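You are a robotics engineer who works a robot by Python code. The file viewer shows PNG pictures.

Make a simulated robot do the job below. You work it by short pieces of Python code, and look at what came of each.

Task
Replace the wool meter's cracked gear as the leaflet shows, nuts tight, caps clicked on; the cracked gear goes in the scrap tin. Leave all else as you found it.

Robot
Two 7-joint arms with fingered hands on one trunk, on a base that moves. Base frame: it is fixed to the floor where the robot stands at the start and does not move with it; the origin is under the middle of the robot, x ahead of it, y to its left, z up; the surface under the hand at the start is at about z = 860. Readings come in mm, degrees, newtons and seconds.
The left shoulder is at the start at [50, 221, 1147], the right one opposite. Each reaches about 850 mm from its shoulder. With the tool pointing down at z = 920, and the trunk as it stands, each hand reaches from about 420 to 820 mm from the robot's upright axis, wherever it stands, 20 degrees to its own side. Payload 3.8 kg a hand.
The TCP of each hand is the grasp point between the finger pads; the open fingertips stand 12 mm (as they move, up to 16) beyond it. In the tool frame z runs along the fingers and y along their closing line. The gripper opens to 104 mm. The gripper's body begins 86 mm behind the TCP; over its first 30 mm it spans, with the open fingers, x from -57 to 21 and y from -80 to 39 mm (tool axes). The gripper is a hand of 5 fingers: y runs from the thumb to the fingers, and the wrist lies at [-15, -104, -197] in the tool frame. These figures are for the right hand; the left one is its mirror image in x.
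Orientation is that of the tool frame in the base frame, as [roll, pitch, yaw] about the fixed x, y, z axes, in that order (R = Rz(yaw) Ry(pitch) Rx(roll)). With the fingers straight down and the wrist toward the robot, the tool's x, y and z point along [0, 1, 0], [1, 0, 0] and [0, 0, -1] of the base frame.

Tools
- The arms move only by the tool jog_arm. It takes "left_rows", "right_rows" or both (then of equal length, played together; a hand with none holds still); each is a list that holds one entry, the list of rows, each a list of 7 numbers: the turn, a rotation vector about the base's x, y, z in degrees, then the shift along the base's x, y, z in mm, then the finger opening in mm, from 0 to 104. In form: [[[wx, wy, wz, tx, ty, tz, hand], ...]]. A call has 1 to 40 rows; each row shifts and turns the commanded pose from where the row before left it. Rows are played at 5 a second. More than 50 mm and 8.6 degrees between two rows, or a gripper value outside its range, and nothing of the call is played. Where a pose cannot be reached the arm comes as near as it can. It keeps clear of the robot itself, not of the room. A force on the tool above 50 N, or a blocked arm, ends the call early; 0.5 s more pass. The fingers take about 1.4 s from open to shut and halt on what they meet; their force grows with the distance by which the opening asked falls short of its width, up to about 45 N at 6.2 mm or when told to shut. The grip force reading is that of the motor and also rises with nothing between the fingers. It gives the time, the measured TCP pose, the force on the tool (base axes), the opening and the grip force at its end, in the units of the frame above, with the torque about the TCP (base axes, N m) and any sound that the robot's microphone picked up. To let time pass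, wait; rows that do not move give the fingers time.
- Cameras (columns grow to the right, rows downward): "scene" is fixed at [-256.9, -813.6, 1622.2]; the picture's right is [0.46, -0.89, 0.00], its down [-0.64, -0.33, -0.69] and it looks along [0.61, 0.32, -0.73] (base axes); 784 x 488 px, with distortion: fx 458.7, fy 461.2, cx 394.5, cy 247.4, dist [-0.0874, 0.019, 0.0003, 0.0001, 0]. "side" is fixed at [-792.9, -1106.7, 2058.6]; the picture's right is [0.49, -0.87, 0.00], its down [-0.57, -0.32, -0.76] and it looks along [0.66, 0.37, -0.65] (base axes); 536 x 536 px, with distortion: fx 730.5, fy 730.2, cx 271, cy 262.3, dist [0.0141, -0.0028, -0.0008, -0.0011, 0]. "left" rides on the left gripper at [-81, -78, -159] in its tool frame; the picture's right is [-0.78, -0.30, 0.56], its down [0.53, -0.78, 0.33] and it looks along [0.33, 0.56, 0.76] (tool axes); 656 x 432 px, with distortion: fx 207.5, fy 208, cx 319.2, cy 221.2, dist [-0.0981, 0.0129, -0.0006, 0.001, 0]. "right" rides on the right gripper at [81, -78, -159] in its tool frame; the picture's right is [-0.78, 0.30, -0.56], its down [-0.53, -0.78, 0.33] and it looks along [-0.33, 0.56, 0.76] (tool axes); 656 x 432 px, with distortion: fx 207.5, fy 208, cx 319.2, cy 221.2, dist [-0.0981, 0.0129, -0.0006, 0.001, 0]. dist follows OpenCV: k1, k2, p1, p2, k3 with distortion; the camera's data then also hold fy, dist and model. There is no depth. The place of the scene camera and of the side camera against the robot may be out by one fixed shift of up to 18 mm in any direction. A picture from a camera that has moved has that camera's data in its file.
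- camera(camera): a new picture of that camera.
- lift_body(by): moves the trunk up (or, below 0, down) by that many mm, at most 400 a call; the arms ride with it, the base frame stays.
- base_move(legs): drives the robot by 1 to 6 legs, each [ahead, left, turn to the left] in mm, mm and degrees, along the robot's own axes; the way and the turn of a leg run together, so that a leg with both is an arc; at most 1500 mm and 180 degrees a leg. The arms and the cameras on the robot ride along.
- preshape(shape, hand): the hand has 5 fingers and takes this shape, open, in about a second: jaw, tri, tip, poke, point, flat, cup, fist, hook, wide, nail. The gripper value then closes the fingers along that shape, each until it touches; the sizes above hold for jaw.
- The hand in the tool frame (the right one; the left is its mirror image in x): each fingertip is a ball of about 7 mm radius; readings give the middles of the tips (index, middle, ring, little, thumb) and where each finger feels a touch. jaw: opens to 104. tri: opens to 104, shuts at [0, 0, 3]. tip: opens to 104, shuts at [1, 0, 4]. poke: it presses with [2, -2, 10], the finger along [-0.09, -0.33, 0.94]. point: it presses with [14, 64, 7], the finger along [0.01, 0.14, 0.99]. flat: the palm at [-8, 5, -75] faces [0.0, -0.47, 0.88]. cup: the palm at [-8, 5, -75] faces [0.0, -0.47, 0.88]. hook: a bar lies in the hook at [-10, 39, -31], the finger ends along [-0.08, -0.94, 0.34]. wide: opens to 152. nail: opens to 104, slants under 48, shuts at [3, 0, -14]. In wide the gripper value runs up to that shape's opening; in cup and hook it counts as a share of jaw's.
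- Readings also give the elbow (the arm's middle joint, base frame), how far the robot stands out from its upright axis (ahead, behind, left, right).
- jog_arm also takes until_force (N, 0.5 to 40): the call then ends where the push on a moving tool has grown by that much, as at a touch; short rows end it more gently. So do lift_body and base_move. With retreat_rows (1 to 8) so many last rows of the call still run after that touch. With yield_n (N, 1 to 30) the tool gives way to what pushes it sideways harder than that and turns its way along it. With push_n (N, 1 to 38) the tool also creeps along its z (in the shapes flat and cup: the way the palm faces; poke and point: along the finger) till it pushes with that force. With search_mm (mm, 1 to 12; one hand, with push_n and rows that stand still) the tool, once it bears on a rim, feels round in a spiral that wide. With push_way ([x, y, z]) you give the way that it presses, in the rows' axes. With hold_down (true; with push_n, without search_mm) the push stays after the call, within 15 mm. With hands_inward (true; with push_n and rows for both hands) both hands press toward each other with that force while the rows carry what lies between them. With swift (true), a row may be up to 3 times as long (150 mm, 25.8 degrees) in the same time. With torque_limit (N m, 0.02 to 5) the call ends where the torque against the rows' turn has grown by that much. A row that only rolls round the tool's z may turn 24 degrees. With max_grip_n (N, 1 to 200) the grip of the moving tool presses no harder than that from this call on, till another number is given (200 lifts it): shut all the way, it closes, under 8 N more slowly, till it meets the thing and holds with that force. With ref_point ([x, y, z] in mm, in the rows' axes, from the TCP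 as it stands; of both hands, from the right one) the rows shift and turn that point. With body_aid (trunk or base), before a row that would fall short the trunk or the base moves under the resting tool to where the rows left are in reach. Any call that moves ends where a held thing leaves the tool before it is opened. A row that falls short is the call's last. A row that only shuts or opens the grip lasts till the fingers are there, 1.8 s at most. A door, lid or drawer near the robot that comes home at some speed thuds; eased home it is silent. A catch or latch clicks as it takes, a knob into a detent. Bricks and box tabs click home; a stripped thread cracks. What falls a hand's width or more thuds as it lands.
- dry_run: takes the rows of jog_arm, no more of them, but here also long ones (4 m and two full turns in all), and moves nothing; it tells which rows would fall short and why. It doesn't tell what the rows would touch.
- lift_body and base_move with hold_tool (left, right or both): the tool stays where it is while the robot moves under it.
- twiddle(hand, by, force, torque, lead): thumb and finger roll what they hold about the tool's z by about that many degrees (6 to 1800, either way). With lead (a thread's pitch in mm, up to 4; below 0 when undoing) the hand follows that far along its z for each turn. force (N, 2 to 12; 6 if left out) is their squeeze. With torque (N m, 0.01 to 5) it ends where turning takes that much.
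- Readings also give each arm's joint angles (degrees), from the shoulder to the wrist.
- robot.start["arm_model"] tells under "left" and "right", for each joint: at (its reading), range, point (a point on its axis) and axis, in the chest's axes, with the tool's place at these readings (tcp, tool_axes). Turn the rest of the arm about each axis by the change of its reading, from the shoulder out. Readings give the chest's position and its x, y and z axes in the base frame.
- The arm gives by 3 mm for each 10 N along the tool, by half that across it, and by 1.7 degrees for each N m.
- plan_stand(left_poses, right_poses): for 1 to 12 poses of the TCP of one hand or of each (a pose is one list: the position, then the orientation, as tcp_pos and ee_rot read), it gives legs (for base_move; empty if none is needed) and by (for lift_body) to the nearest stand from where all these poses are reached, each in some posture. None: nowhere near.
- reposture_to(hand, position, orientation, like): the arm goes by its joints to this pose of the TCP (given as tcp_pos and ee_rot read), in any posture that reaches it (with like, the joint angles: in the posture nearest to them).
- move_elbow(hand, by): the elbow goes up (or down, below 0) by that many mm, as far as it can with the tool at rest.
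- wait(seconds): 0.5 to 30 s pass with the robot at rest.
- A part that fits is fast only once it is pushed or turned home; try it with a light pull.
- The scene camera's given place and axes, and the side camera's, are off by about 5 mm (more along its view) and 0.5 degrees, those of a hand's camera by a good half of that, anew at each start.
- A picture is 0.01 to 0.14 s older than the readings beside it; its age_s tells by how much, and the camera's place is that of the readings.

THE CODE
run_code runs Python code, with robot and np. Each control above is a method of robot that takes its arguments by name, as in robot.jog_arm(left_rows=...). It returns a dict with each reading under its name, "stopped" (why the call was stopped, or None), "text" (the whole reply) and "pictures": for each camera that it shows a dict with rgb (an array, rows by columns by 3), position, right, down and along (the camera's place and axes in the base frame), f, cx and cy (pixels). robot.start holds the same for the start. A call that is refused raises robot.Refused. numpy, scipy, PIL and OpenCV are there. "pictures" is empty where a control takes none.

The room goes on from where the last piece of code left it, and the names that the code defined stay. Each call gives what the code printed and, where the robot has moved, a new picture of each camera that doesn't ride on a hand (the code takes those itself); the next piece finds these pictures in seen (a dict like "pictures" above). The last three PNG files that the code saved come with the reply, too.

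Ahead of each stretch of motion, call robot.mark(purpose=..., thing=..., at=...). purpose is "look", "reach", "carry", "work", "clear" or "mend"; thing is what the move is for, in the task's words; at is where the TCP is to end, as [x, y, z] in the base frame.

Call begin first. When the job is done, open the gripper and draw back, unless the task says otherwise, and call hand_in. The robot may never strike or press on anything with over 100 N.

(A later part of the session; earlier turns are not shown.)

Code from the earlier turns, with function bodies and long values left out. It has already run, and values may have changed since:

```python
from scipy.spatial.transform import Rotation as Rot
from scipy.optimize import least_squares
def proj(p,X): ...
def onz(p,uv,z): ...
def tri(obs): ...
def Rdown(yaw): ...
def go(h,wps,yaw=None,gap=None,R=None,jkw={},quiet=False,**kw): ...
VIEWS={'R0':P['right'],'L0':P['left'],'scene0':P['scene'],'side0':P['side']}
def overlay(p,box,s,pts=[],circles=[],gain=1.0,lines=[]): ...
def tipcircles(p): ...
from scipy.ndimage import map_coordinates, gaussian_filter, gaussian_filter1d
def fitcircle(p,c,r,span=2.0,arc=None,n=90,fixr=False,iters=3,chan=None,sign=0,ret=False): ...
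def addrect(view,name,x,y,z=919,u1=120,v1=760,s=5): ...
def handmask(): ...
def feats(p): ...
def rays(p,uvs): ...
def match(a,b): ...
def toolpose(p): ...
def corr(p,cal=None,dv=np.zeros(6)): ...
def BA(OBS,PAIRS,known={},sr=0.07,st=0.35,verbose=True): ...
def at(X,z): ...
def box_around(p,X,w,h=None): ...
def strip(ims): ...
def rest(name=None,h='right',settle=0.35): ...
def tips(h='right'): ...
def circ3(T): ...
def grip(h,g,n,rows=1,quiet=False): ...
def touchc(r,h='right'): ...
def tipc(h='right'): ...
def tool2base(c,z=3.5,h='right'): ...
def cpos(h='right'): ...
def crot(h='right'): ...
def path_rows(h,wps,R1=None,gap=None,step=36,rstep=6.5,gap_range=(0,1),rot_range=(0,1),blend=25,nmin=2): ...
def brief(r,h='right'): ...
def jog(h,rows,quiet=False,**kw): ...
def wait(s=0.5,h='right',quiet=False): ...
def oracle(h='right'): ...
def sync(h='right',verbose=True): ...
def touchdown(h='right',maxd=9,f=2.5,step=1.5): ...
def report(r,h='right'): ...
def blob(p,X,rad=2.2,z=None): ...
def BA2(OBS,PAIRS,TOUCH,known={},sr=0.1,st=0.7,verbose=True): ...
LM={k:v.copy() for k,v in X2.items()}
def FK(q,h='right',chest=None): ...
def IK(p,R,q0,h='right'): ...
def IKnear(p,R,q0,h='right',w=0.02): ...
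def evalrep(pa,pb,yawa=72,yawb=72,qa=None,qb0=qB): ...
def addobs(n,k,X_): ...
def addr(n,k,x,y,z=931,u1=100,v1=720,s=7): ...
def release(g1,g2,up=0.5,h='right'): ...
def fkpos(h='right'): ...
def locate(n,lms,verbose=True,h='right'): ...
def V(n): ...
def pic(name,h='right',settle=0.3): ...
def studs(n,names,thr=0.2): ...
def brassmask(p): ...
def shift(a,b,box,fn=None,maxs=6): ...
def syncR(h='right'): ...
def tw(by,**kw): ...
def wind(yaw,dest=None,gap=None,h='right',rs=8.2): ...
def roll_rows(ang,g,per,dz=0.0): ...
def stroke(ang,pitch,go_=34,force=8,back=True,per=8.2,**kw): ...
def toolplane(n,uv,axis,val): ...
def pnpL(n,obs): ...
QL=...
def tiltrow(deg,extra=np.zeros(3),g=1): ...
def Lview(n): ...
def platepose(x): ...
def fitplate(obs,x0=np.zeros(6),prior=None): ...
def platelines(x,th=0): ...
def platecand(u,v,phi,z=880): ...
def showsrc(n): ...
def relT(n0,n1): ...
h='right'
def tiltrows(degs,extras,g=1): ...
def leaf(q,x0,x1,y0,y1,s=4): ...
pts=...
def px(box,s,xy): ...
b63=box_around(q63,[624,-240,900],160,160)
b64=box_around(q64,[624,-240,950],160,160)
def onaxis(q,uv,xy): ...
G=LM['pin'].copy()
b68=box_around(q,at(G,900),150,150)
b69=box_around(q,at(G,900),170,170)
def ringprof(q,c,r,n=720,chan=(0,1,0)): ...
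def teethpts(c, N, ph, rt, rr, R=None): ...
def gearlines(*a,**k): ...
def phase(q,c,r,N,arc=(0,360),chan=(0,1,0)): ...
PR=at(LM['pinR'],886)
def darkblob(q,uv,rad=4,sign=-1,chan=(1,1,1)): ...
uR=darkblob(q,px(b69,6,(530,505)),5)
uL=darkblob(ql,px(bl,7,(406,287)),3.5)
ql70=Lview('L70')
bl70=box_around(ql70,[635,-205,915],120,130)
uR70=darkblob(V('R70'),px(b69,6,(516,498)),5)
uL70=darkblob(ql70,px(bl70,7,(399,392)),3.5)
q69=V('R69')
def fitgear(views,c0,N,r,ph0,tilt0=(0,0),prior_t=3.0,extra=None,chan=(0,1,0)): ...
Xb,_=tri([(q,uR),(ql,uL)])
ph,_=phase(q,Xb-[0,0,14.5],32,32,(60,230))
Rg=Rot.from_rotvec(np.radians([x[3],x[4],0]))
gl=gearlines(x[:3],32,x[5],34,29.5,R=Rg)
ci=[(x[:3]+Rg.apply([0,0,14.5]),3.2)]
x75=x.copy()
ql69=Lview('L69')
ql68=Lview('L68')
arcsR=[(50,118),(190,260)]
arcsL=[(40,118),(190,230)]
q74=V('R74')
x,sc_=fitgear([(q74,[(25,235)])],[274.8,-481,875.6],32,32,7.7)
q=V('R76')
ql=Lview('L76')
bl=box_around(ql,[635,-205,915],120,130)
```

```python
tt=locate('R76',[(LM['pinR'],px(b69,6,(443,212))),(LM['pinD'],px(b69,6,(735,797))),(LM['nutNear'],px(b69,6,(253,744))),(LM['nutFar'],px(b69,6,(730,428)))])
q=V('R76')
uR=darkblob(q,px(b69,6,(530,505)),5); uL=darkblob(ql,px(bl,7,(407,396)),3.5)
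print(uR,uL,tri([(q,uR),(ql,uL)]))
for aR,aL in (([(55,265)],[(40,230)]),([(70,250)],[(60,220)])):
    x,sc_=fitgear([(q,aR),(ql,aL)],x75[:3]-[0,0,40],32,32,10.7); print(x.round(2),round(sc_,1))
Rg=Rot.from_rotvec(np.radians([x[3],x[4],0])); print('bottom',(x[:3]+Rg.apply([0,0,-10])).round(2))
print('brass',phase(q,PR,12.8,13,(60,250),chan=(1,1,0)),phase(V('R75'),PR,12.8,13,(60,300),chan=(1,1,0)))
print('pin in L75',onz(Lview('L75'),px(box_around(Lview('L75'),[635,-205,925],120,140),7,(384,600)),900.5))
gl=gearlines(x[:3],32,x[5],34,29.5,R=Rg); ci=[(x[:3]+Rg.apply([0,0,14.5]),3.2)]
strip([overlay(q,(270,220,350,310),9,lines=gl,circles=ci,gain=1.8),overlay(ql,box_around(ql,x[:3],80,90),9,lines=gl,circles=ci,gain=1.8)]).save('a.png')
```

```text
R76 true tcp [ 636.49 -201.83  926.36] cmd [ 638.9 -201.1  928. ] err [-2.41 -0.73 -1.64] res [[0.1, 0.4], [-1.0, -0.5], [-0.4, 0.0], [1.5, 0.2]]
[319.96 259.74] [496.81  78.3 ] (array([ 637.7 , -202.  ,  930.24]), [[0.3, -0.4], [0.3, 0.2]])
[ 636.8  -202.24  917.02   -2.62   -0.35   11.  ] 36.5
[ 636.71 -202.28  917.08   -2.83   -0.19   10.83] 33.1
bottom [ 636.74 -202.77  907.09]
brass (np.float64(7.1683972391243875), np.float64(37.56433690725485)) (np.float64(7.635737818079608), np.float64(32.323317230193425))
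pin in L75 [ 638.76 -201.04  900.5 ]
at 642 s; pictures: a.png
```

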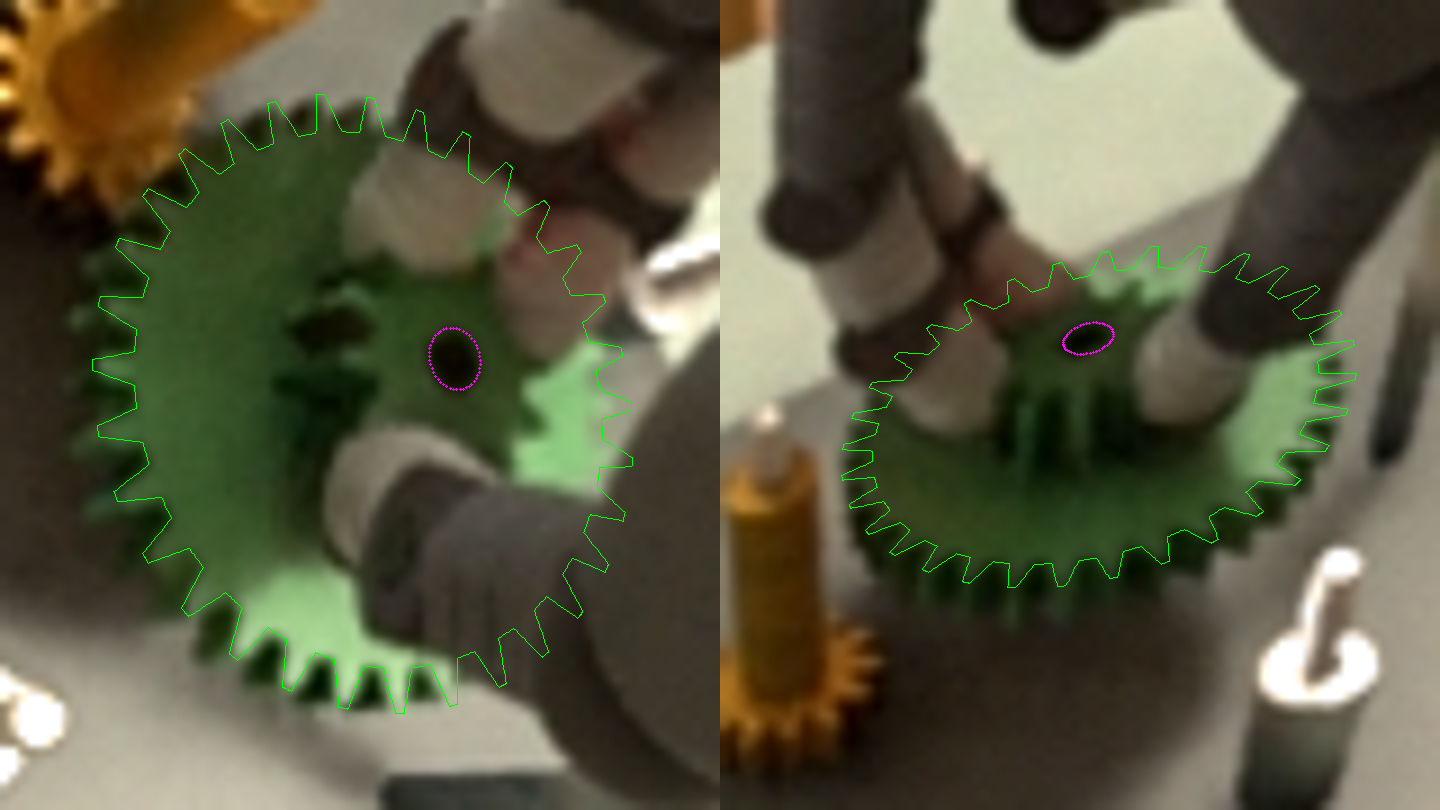

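```python
b62=(199,192,339,332)
OB={'R62b':(b62,8,dict(pinR=(157,168),pin=(402,445),nutFar=(676,118),pinD=(847,562))),
'R63':(b63,6,dict(pinR=(70,66),pin=(274,343),nutFar=(513,57),pinD=(688,440),nutNear=(240,711))),
'R64':(b64,6,dict(pinR=(41,238),pin=(214,411),nutFar=(404,185))),
'R68':(b68,7,dict(pinR=(505,200),pin=(537,509),nutFar=(853,378),nutNear=(352,767))),
'R69':(b69,6,dict(pinR=(518,152),pinD=(887,773),nutFar=(822,365),nutNear=(366,778),pin=(516,500))),
'R70':(b69,6,dict(pinR=(400,233),pinD=(735,778),nutNear=(264,774))),
'R75':(b69,6,dict(pinR=(305,311),pinD=(588,786),nutNear=(172,783))),
'R76':(b69,6,dict(pinR=(443,212),pinD=(735,797),nutNear=(253,744),nutFar=(730,428)))}
qa=Lview('L62'); qb=Lview('L75')
OL=[(qa,box_around(qa,[630,-220,910],110,130),8,dict(pinR=(52,549),pin=(315,613),nutFar=(233,318),pinD=(688,243),nutNear=(556,675))),
    (qb,box_around(qb,[635,-205,925],120,140),7,dict(pinR=(159,546),pin=(384,600),pinD=(716,273),nutNear=(601,655)))]
names=['pinR','pin','pinD','nutFar','nutNear']; vs=list(OB)
LM0={k:v.copy() for k,v in LM.items()}
def fb(x):
    L=dict(zip(names,x[:15].reshape(5,3))); r=[(L[k]-LM0[k])/1.5 for k in names]
    dl=x[15:17]; r.append(dl/1.0)
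    for i,n in enumerate(vs):
        dv=x[17+6*i:23+6*i]; p=VIEWS[n]; R,t=toolpose(p); qq=corr(p,None,dv)
        r+=[dv[:3]/0.15,dv[3:]/0.9,(t+dv[3:]-p['tcp'])/1.0,(t+dv[3:]-p['fk'])/0.9]
        b,s,o=OB[n]
        for k in o: r.append((proj(qq,L[k])[0]-px(b,s,o[k]))/0.3)
    for qq,b,s,o in OL:
        for k in o: r.append((proj(qq,L[k])[0]+dl-px(b,s,o[k]))/0.3)
    return np.concatenate(r)
x0=np.r_[np.concatenate([LM0[k] for k in names]),np.zeros(2+6*len(vs))]
s=least_squares(fb,x0,loss='soft_l1')
L=dict(zip(names,s.x[:15].reshape(5,3))); dl=s.x[15:17]
for k in names: print(k,L[k].round(2),(L[k]-LM0[k]).round(2))
print('dl',dl)
for i,n in enumerate(vs):
    dv=s.x[17+6*i:23+6*i]; p=VIEWS[n]; p['dv']=dv; R,t=toolpose(p); b,sc_,o=OB[n]
    print(n,'err',(t+dv[3:]-p['cmd']).round(2),{k:np.round(proj(V(n),L[k])[0]-px(b,sc_,o[k]),1).tolist() for k in o})
def Lv(n):
    q=Lview(n); q['cx']+=dl[0]; q['cy']+=dl[1]; return q
q=V('R76'); ql=Lv('L76')
print(tri([(q,uR),(ql,uL)]))
x,sc_=fitgear([(q,[(55,265)]),(ql,[(40,230)])],x75[:3]-[0,0,40],32,32,10.7); print(x.round(2),round(sc_,1))
Rg=Rot.from_rotvec(np.radians([x[3],x[4],0])); print('bottom',(x[:3]+Rg.apply([0,0,-10])).round(2))
```

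```text
pinR [ 651.47 -157.94  942.81] [1.07 0.36 0.91]
pin [ 639.43 -200.92  901.71] [1.33 0.93 1.21]
pinD [ 625.33 -251.29  943.23] [1.23 0.21 1.63]
nutFar [ 689.49 -225.62  924.63] [1.49 0.18 0.03]
nutNear [ 584.24 -196.13  924.54] [ 1.94 -0.28 -0.06]
dl [0.33 0.64]
R62b err [-0.47 -0.31  0.34] {'pinR': [-0.0, 0.1], 'pin': [-0.2, -0.2], 'nutFar': [-0.1, 0.4], 'pinD': [0.8, -0.2]}
R63 err [-0.29  0.05 -0.41] {'pinR': [-0.0, 0.1], 'pin': [0.1, -0.1], 'nutFar': [-0.2, -0.0], 'pinD': [1.7, 0.1], 'nutNear': [-0.3, -0.1]}
R64 err [-0.18 -0.05 -0.01] {'pinR': [-0.1, -0.1], 'pin': [0.2, 0.1], 'nutFar': [0.0, -0.0]}
R68 err [-0.11 -0.36 -0.14] {'pinR': [0.2, -0.1], 'pin': [-0.2, 0.1], 'nutFar': [-0.2, -0.5], 'nutNear': [0.0, 0.2]}
R69 err [ 0.17 -0.64  0.24] {'pinR': [-0.1, -0.0], 'pinD': [-0.1, -0.1], 'nutFar': [1.0, 0.0], 'nutNear': [0.0, -0.1], 'pin': [-0.0, 0.4]}
R70 err [-0.46 -0.6   0.08] {'pinR': [0.8, -0.1], 'pinD': [-0.6, -0.4], 'nutNear': [-0.0, 0.4]}
R75 err [-0.13  0.23 -0.22] {'pinR': [-0.0, 0.2], 'pinD': [-0.1, 0.3], 'nutNear': [0.0, -0.3]}
R76 err [-0.93 -0.63 -1.06] {'pinR': [-0.1, 0.2], 'pinD': [-0.5, -0.3], 'nutNear': [0.0, -0.0], 'nutFar': [1.1, 0.3]}
(array([ 638.54, -201.82,  931.23]), [[0.1, -0.1], [0.1, 0.1]])
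[ 638.   -202.22  917.72   -2.48   -0.46   11.14] 37.5
bottom [ 638.08 -202.65  907.73]
at 642 s; pictures: none, as the robot has not moved
```

```python
for k in names: LM[k]=L[k].copy()
LM['nutRight']=LM0['nutRight']+[1.5,0,0]
pts=[LM[k] for k in('pinR','pinD','pin','nutNear','nutFar','nutRight')]
G=LM['pin'].copy(); PR=at(LM['pinR'],887)
robot.mark(purpose='work',thing='green gear',at=[640.1,-199.7,897])
r=jog(h,[[0,0,0,0.8,0.9,-1.0,8],[0,0,0,0.4,0.5,-1.5,8]],quiet=True)
rows=[[0,0,0,0,0,-d,8] for d in (1.5,1.5,1.5,1.5,2,3,3,3,2,2,2,2,2,1.5,1.5,1.5)]
r=jog(h,rows,until_force=2.5); sync(); report(r)
pic('R77'); pic('L77','left',0)
q=V('R77'); overlay(q,b69,6,pts=pts,gain=1.4).save('a.png')
ql=Lv('L77'); bl=box_around(ql,[635,-205,905],110,110); overlay(ql,bl,8,pts=pts,gain=1.6).save('b.png')
```

```text
t 645.7 stop: stopped in row 10 (right hand): the force on the tool changed by as much as was asked; the commanded pose now lies on the row's line, as far along as the tool got | pos [639.1, -200.6, 908.1] cmd [640.1, -199.7, 894.0] rot [-179.9, 0.3, 110.7] F [-1.5, -0.4, -0.8] T [0.02, 0.01, -0.02] gap 16.7 gf 11.7
    tips [[8.0, 13.3, 3.0], [-9.2, 11.9, 2.7], [-0.4, -14.7, 2.0]] {'right_touch': [[6.7, 10.3, 2.9], [-5.5, 9.0, 2.7], None, None, [-0.1, -10.4, 1.6]], 'stopped in row 10 (right hand)': "the force on the tool changed by as much as was asked; the commanded pose now lies on the row's line, as far along as the tool got"}
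sync [-0.24  0.11 15.64] -> [ 639.86 -199.59  909.64]
   touch centre [1.57 0.52] r 11.04 z 2.4 base [ 639.79 -197.93  906.14]
   tips centre [0.4  0.32] r 8.04 base [ 640.02 -199.1   906.14]
at 646 s; pictures: scene, side, a.png, b.png
```

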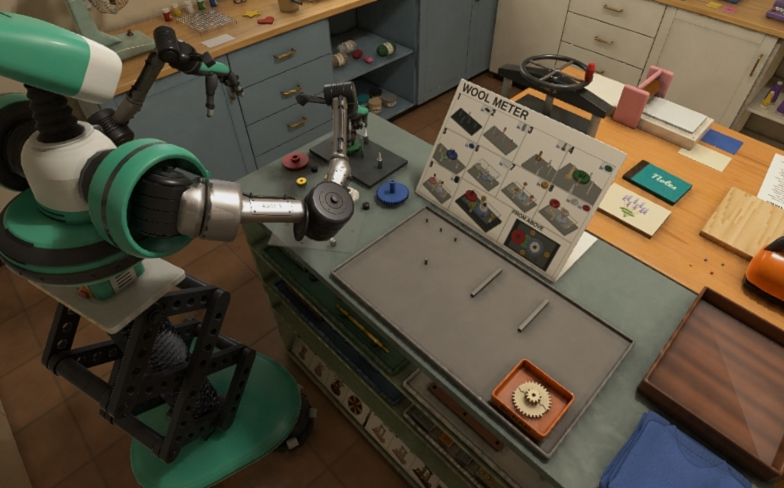

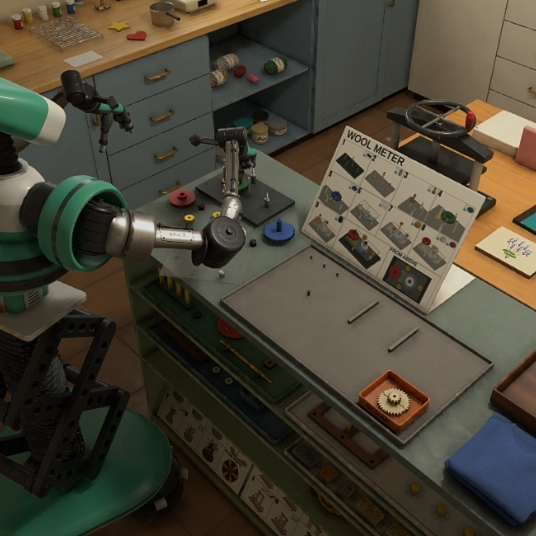

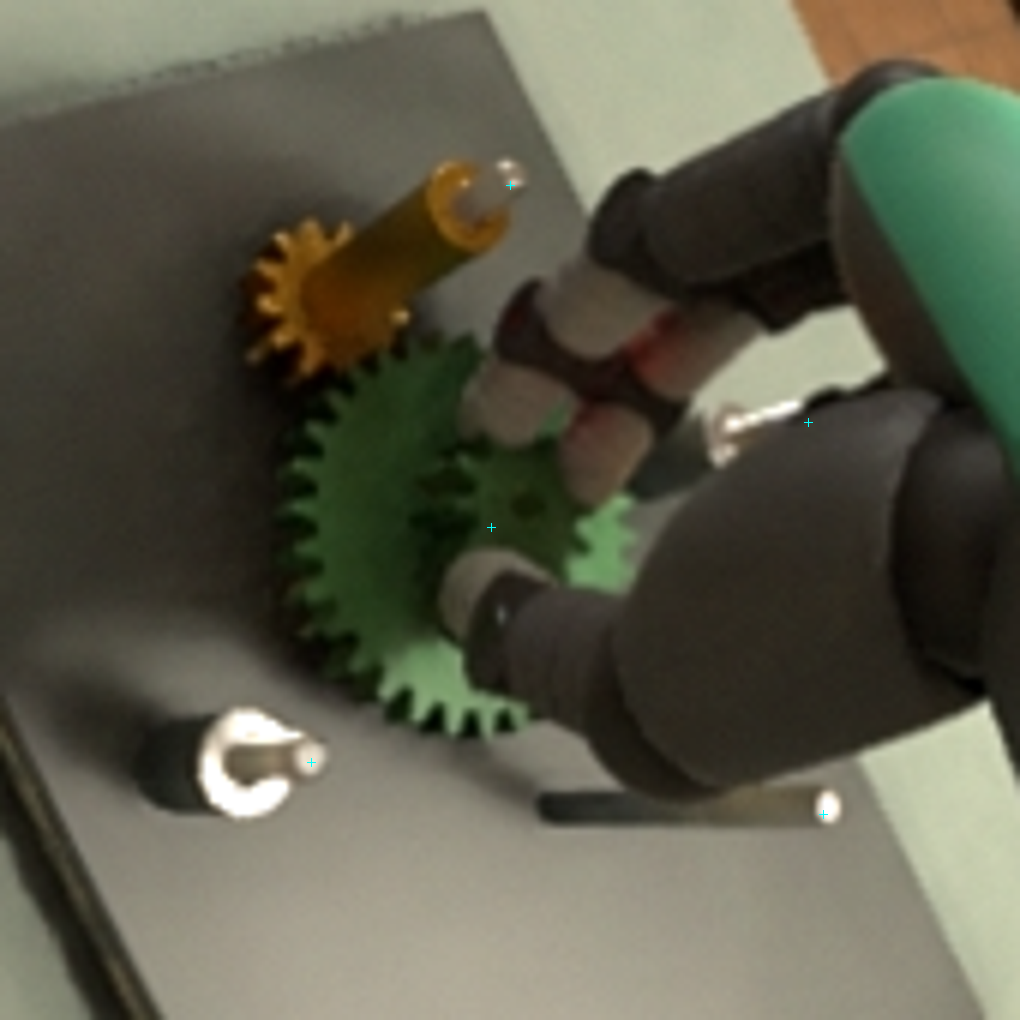

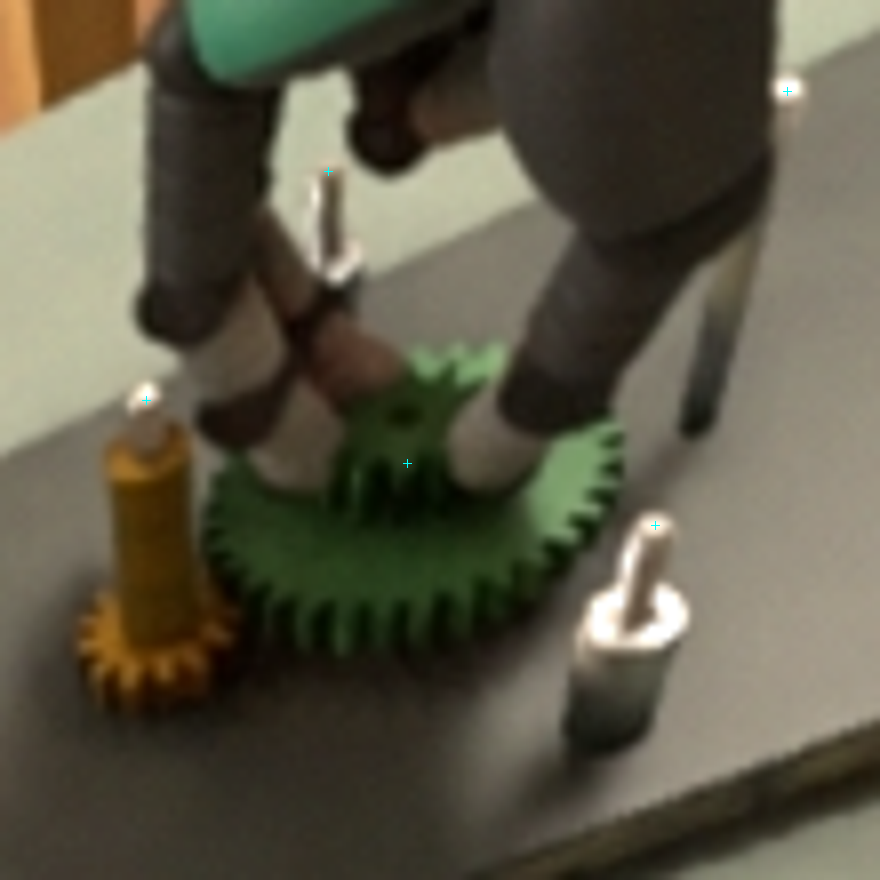

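```python
tt=locate('R77',[(LM['pinR'],px(b69,6,(508,175))),(LM['pinD'],px(b69,6,(826,805))),(LM['nutNear'],px(b69,6,(309,758)))])
q=V('R77')
x,sc_=fitgear([(q,[(80,265)]),(ql,[(70,230)])],at(G,898),32,32,10.9); print(x.round(2),round(sc_,1))
for z in (885,887,889):
    print(z,'brass',[np.round(phase(qq,at(PR,z),12.8,13,a,chan=(1,1,0)),1) for qq,a in ((q,(70,200)),(ql,(60,220)),(Lv('L75'),(30,260)),(V('R75'),(60,300)))])
pb=phase(Lv('L75'),PR,12.8,13,(30,260),chan=(1,1,0))[0]
dirn=np.degrees(np.arctan2(*(LM['pinR']-G)[[1,0]])); print(dirn)
print('mesh sum',[(p_,((p_-dirn-180)/(360/13)+(x[5]-dirn)/11.25)%1) for p_ in (pb,7.3,10)])
r=wait(0.5); print(r['right_mean force'])
Rg=Rot.from_rotvec(np.radians([x[3],x[4],0]))
gl=gearlines(x[:3],32,x[5],34,29.5,R=Rg)+gearlines(PR,13,pb,15,10.5)
strip([overlay(q,(262,200,342,300),9,lines=gl,gain=1.8),overlay(ql,box_around(ql,(x[:3]+PR)/2,80,100),9,lines=gl,gain=1.8)]).save('a.png')
```

```text
R77 true tcp [ 639.61 -200.78  908.24] cmd [ 639.86 -199.59  909.64] err [-0.25 -1.19 -1.4 ] res [[0.1, 0.1], [-0.2, 0.4], [0.0, -0.4]]
[ 639.52 -201.11  898.59   -2.44    0.23    9.92] 36.6
885 brass [array([ 3.7, 15.1]), array([5. , 4.1]), array([5. , 1.2]), array([ 7. , 15.3])]
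887 brass [array([ 7.8, 31. ]), array([ 7.5, 11.7]), array([ 9.6, 12.1]), array([ 8.4, 30.3])]
889 brass [array([11. , 34.9]), array([ 8.1, 13.6]), array([ 9.3, 12.7]), array([ 9.2, 33.2])]
74.35000225145592
mesh sum [(np.float64(9.561328034141848), np.float64(0.4329544775813332)), (7.3, np.float64(0.3512954096817662)), (10, np.float64(0.44879540968176634))]
t 646.2 stop: None | pos [639.2, -200.6, 908.1] cmd [639.9, -199.6, 909.6] rot [-179.9, 0.3, 110.7] F [-1.0, -0.7, -1.0] T [0.0, 0.03, 0.0] gap 16.7 gf 11.8
    tips [[8.0, 13.3, 3.0], [-9.2, 11.9, 2.7], [-0.4, -14.7, 2.0]] {'right_mean force': [-1.82, -0.71, -0.58], 'right_touch': [[5.4, 9.7, 2.6], [-5.7, 8.5, 3.5], None, None, [-0.6, -10.4, 1.7]]}
[-1.82, -0.71, -0.58]
at 646 s; pictures: scene, side, a.png
```

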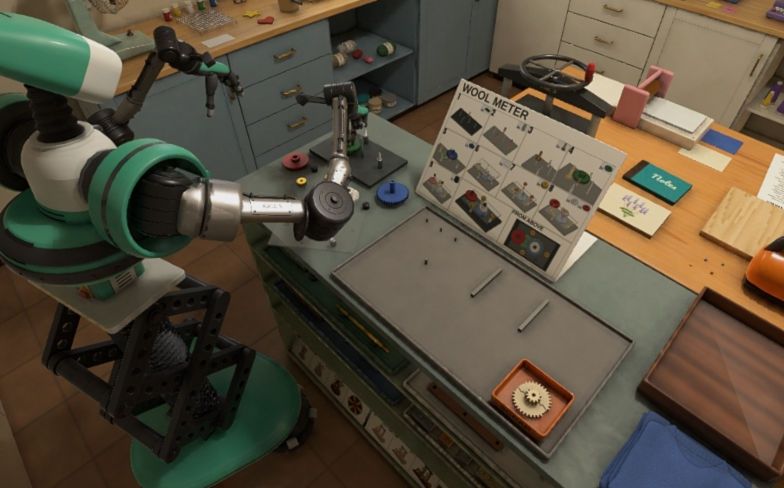

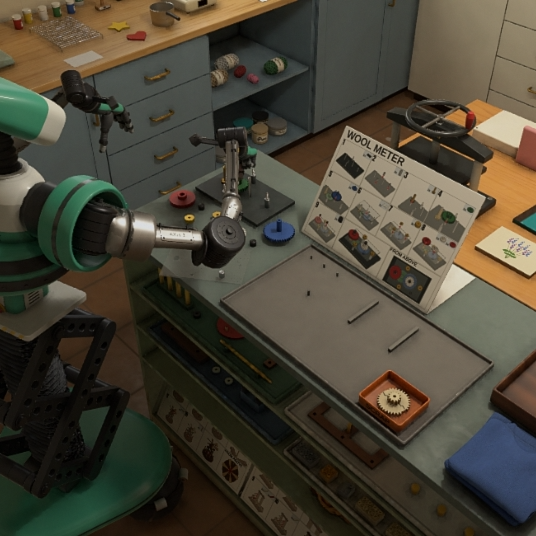

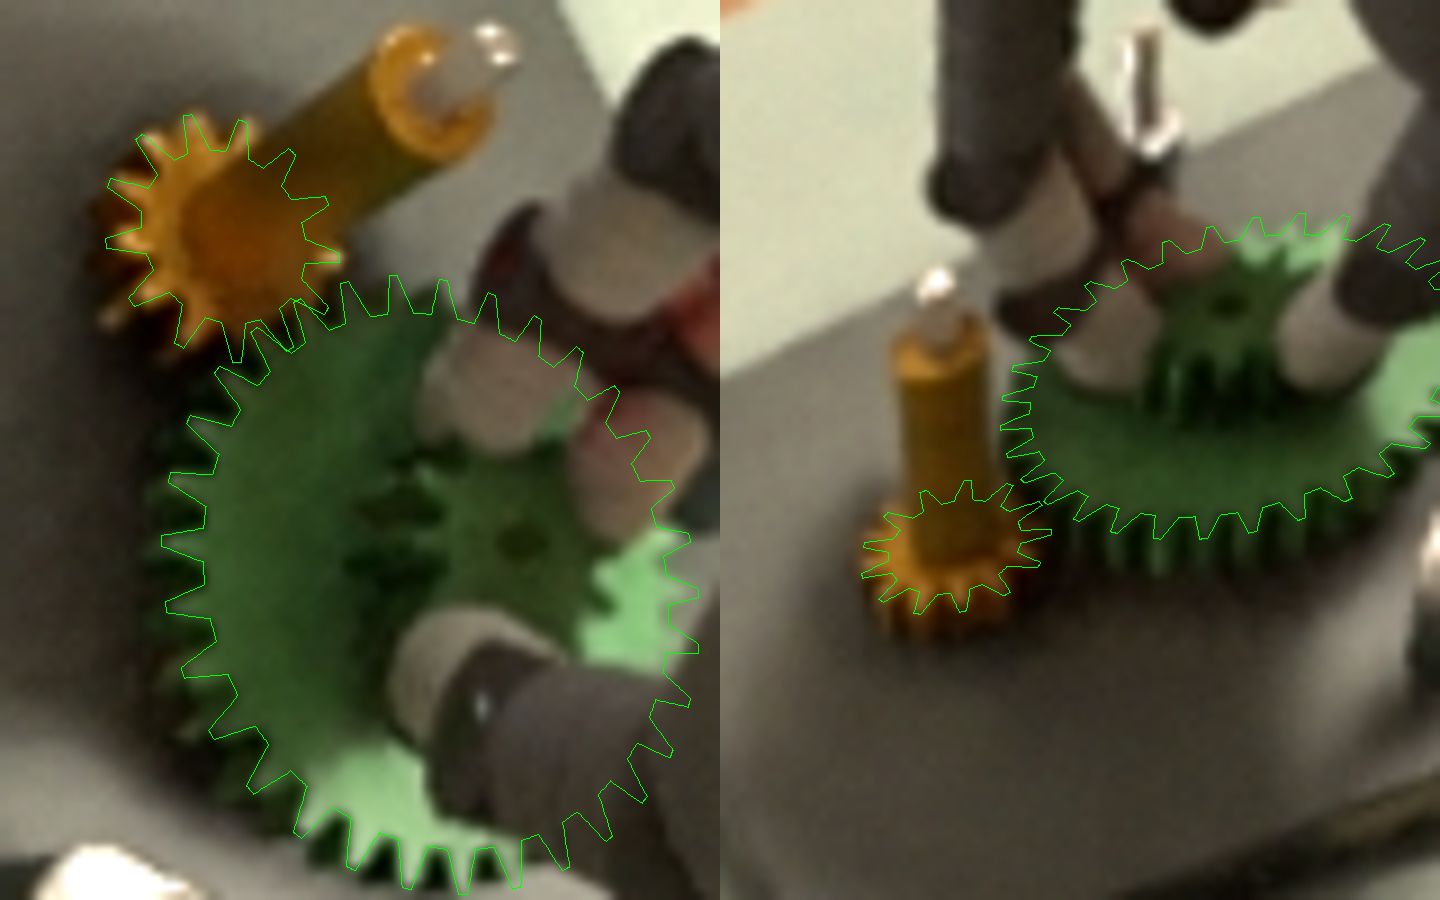

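```python
rows=[[0,0,0.9,-0.6,-0.25,-0.6,8]]+[[0,0,0,0,0,-d,8] for d in (1.2,1.5,1.5,2,2,2,1.5,1.5,1.5)]
r=jog(h,rows,until_force=3.5); sync(); report(r)
pic('R78'); pic('L78','left',0)
q=V('R78'); overlay(q,b69,6,pts=pts,gain=1.4).save('a.png')
ql=Lv('L78'); bl=box_around(ql,[635,-205,905],110,110); overlay(ql,bl,8,pts=pts,gain=1.6).save('b.png')
```

```text
t 649.0 stop: stopped in row 10 (right hand): the force on the tool changed by as much as was asked; the commanded pose now lies on the row's line, as far along as the tool got | pos [639.1, -201.2, 896.6] cmd [639.3, -199.8, 894.3] rot [180.0, 0.2, 111.3] F [-0.1, 0.0, 1.4] T [0.02, -0.05, 0.01] gap 16.7 gf 12.0
    tips [[8.0, 13.3, 3.0], [-9.2, 11.9, 2.7], [-0.4, -14.7, 2.0]] {'right_touch': [[5.2, 9.7, 3.0], [-6.7, 10.0, 4.4], None, None, [0.7, -9.9, 2.1]], 'stopped in row 10 (right hand)': "the force on the tool changed by as much as was asked; the commanded pose now lies on the row's line, as far along as the tool got"}
sync [ 0.02 -0.03  2.85] -> [ 639.27 -199.86  897.19]
   touch centre [-0.98  0.8 ] r 10.83 z 3.2 base [ 640.38 -200.48  893.69]
   tips centre [0.4  0.32] r 8.04 base [ 639.43 -199.37  893.69]
at 649 s; pictures: scene, side, a.png, b.png
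```

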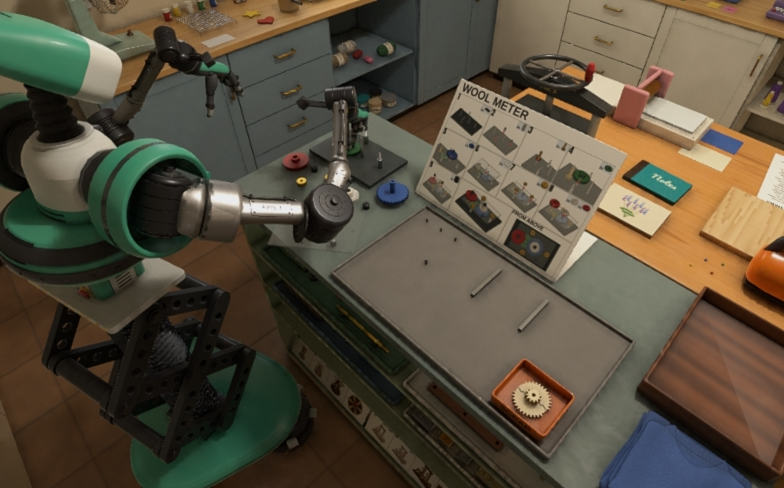

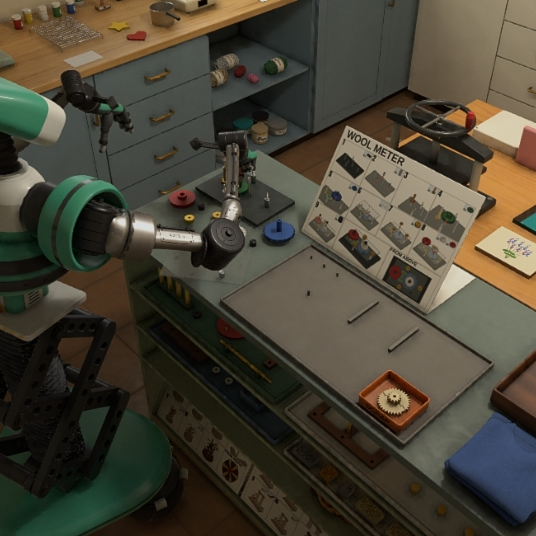

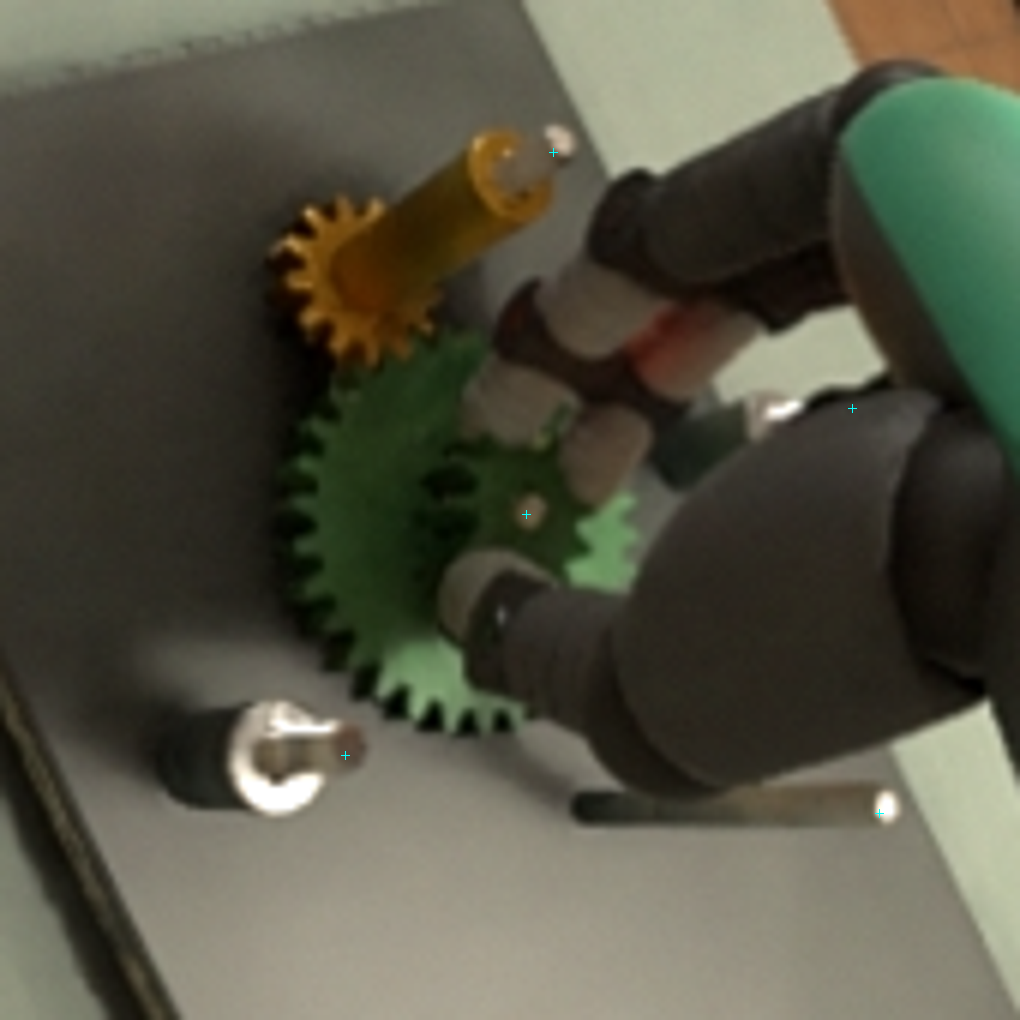

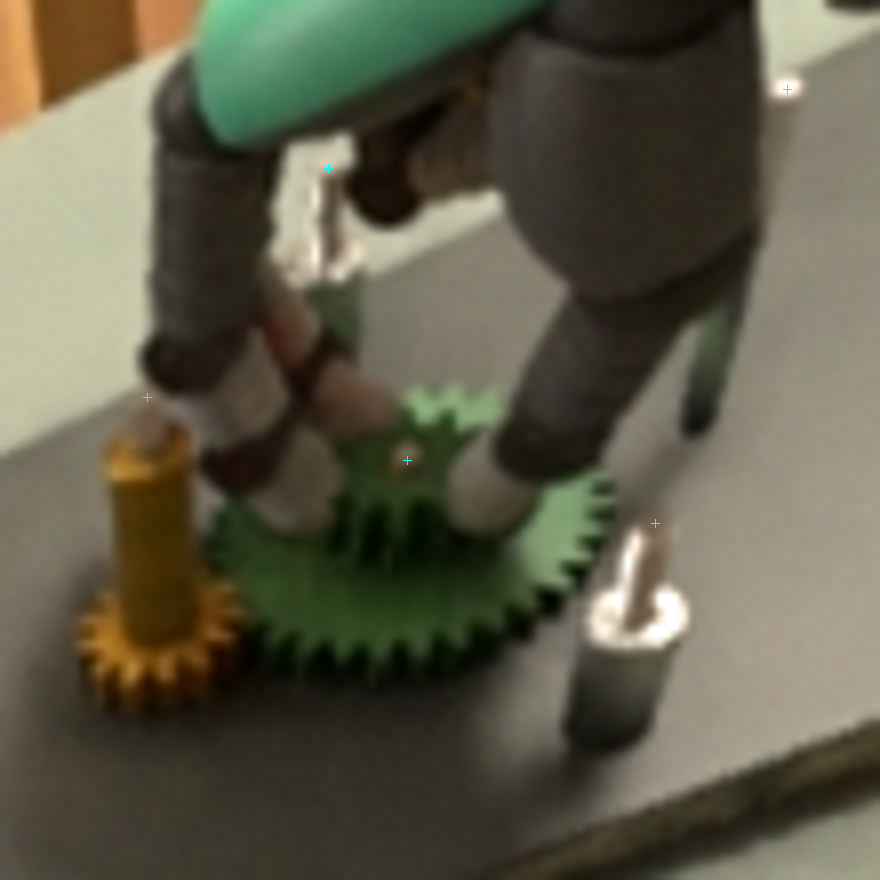

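```python
robot.mark(purpose='clear',thing='green gear',at=list(at(cpos(),962)))
r=release(20,32,up=0.6)
r=go(h,[at(cpos(),966)],step=26)
pic('R79'); pic('L79','left',0)
q=V('R79'); b79=box_around(q,at(G,900),150,150); overlay(q,b79,7,pts=pts,gain=1.3).save('a.png')
ql=Lv('L79'); bl=box_around(ql,[635,-205,905],110,110); overlay(ql,bl,8,pts=pts,gain=1.4).save('b.png')
q67=V('R67'); ub=darkblob(q67,px((230,190),5,(483,347)),4.5); X=onz(q67,ub,916.5); print('blue axis',X, X-toolpose(VIEWS['R67'])[1]+VIEWS['R67']['cmd'])
```

```text
t 651.6 stop: None | pos [640.3, -199.9, 966.6] cmd [639.3, -199.9, 966.0] rot [-179.9, 0.2, 111.3] F [0.0, -0.8, 0.3] T [0.02, 0.01, -0.01] gap 33.1 gf 0.1
    tips [[8.7, 22.7, 3.4], [-9.8, 22.8, 4.1], [0.6, -23.3, 2.2]] {}
blue axis [ 525.2 -396.4  916.5] [ 524.34 -397.76  917.02]
at 652 s; pictures: scene, side, a.png, b.png
```

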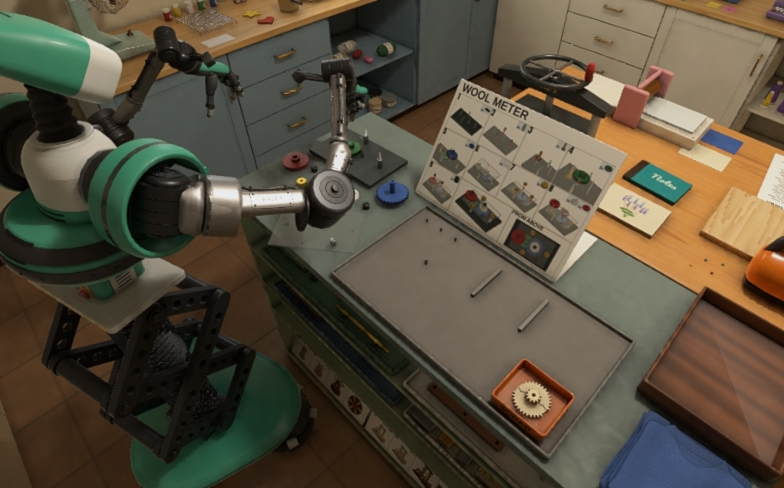

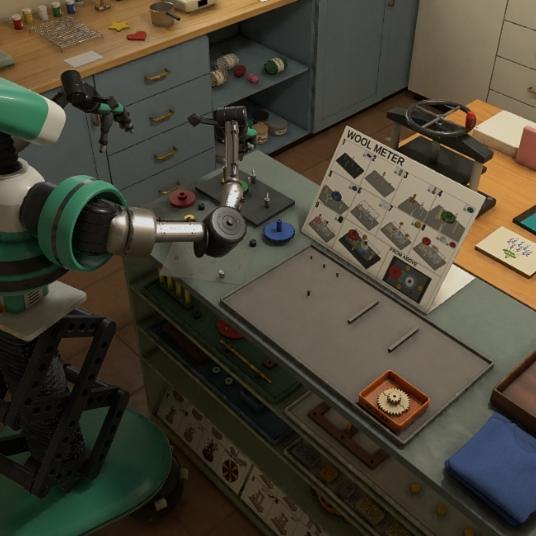

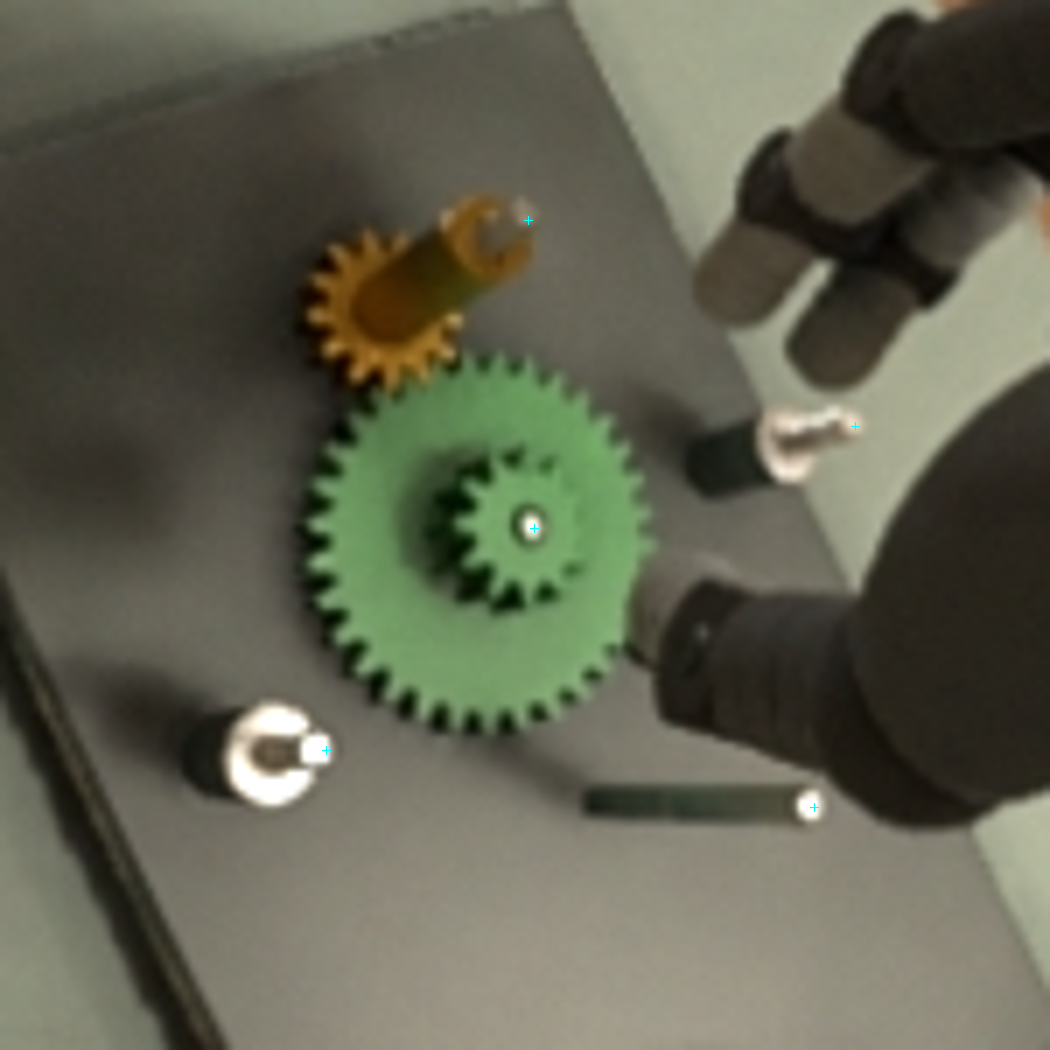

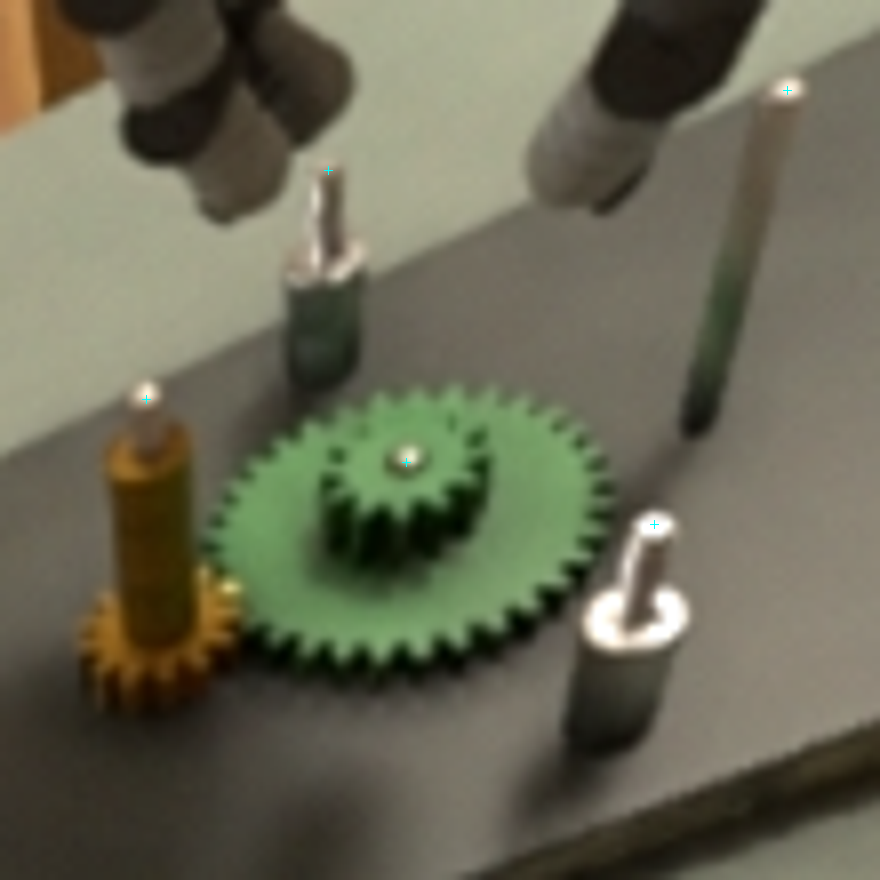

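```python
tt=locate('R79',[(LM['pinR'],px(b79,7,(520,215))),(LM['pinD'],px(b79,7,(809,804))),(LM['nutNear'],px(b79,7,(316,749))),(LM['nutFar'],px(b79,7,(848,424))),(LM['pin'],px(b79,7,(529,525)))])
q=V('R79')
print('green pinion phase',phase(q,at(G,901),12.2,12,(110,300)),phase(ql,at(G,901),12.2,12,(40,250)),'disc',phase(q,at(G,887),32,32,(100,300)),phase(ql,at(G,887),32,32,(100,250)))
BA=np.array([524.8,-397.1,0])
tg=at(BA,936)-Rdown(72).apply([-0.4,2.4,0])
robot.mark(purpose='reach',thing='blue gear',at=list(at(tg,903)))
p0=cpos()
rows=path_rows(h,[at(p0+0.15*(tg-p0),975),at(tg,972),tg],Rdown(72),gap=28,rot_range=(0.0,0.8),blend=[25,30])
print(robot.dry_run(right_rows=[rows])['text'])
r=jog(h,rows)
pic('R80'); q=V('R80'); b80=box_around(q,at(BA,890),120,120)
overlay(q,b80,8,pts=[at(BA,916.5),at(BA,882.5)],gain=1.3).save('a.png')
```

```text
R79 true tcp [ 640.11 -199.98  966.78] cmd [ 639.27 -199.86  966.  ] err [ 0.83 -0.12  0.78] res [[0.0, 0.1], [-0.3, 0.1], [0.1, -0.1], [0.2, -0.1], [-0.2, 0.1]]
green pinion phase (np.float64(18.244797015222545), np.float64(15.840831881723084)) (np.float64(15.76513228403792), np.float64(10.188182943990574)) disc (np.float64(0.08443387823002045), np.float64(19.897557226870287)) (np.float64(11.169056957435927), np.float64(14.207013192053287))
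every row is in reach
right fingertips at the last pose, as now bent (base frame): [[548.0, -395.0, 933.0], [542.0, -412.0, 932.0], [509.0, -418.0, 991.0], [504.0, -428.0, 998.0], [500.0, -389.0, 933.0]]
t 654.3 stop: None | pos [523.6, -397.0, 937.0] cmd [522.6, -396.0, 936.0] rot [-180.0, 0.3, 72.2] F [0.9, -0.3, -0.3] T [0.01, 0.01, -0.01] gap 29.0 gf 0.0
    tips [[9.1, 21.2, 3.9], [-8.6, 21.3, 3.5], [-0.7, -21.8, 3.5]] {}
at 654 s; pictures: scene, side, a.png
```

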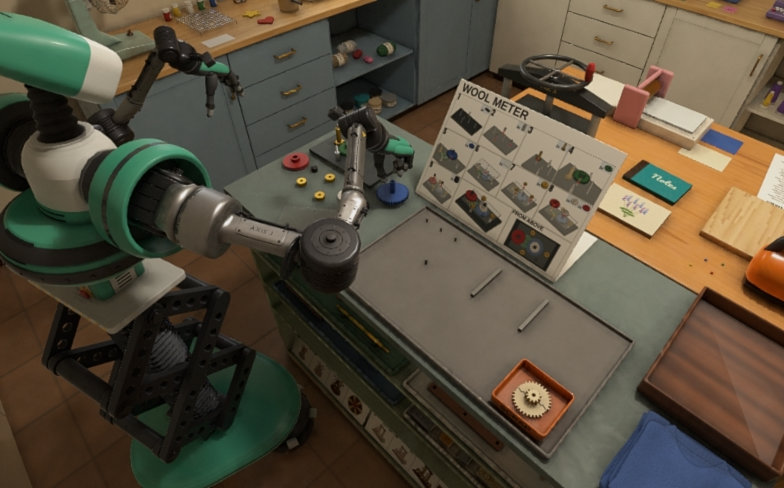

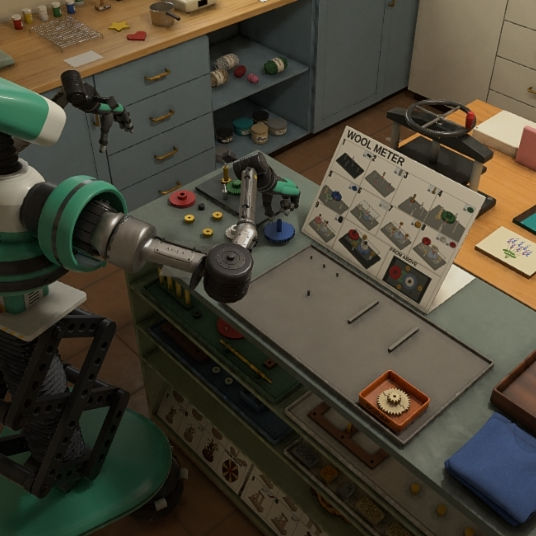

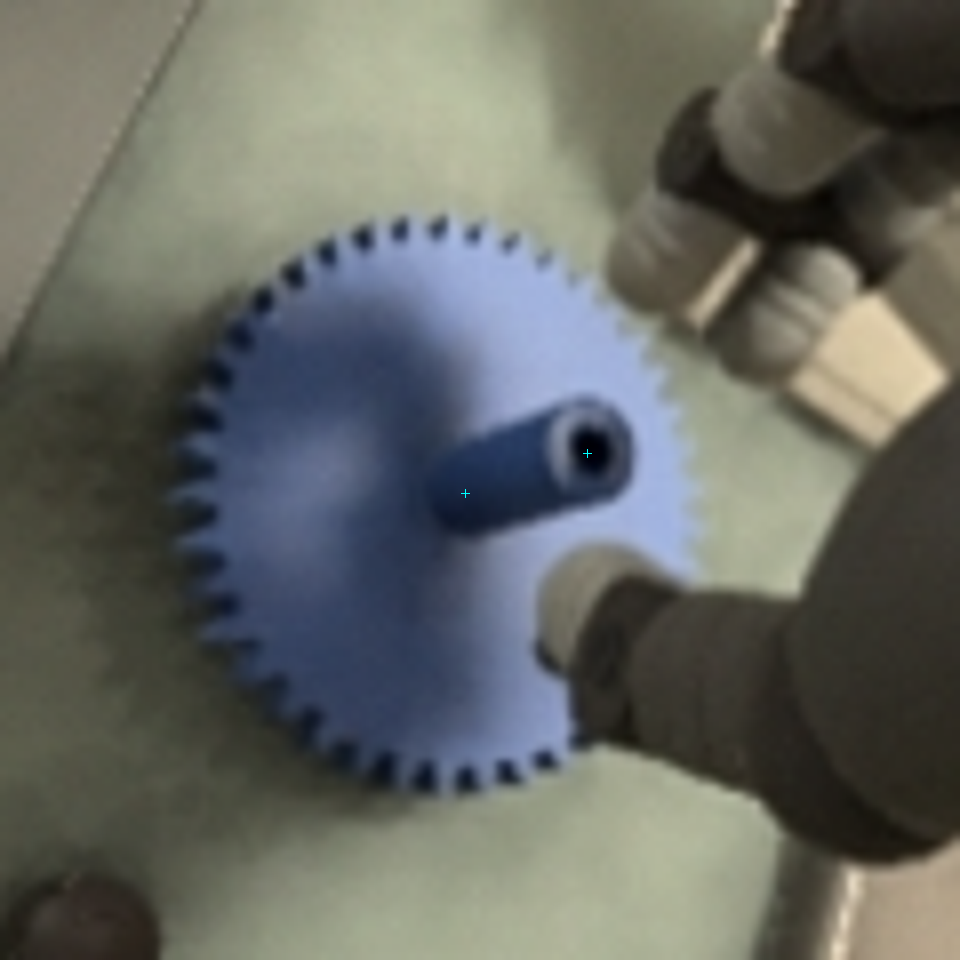

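```python
u80=darkblob(q,px(b80,8,(589,450)),4.5)
Xb,res=tri([(q,u80),(q67,ub)]); print(Xb,res)
for N in (39,40,41): print(N,phase(q,at(BA,882.5),40,N,(0,240),chan=(0,0,1)))
ph,_=phase(q,at(BA,882.5),40,40,(0,240),chan=(0,0,1))
x,sc_=fitgear([(q,[(-20,230)])],at(BA,882.5),40,40,ph,prior_t=0.05,chan=(0,0,1)); print(x.round(2),sc_)
R_,t_=toolpose(VIEWS['R80'])
for z in (915.5,916.5,917.5):
    X=onz(q,u80,z); print(z,X.round(2),'tool',(R_.T@(X-t_)).round(2))
print('disc tool',(R_.T@(x[:3]-t_)).round(2),t_)
```

```text
[ 528.15 -403.34  906.81] [[-0.0, -0.2], [0.0, 0.2]]
39 (np.float64(7.302127316824659), np.float64(10.458732170908826))
40 (np.float64(0.686210257618732), np.float64(9.949459413268547))
41 (np.float64(1.6991206694184187), np.float64(3.2776496539819524))
[ 524.91 -396.81  884.21   -0.01    0.      1.13] 26.526468695910843
915.5 [ 525.45 -398.25  915.5 ] tool [-1.57  3.72 20.36]
916.5 [ 525.17 -397.66  916.5 ] tool [-1.1   3.26 19.35]
917.5 [ 524.88 -397.07  917.5 ] tool [-0.63  2.81 18.35]
disc tool [-0.23  2.8  51.64] [ 522.45 -395.55  935.85]
at 654 s; pictures: none, as the robot has not moved
```

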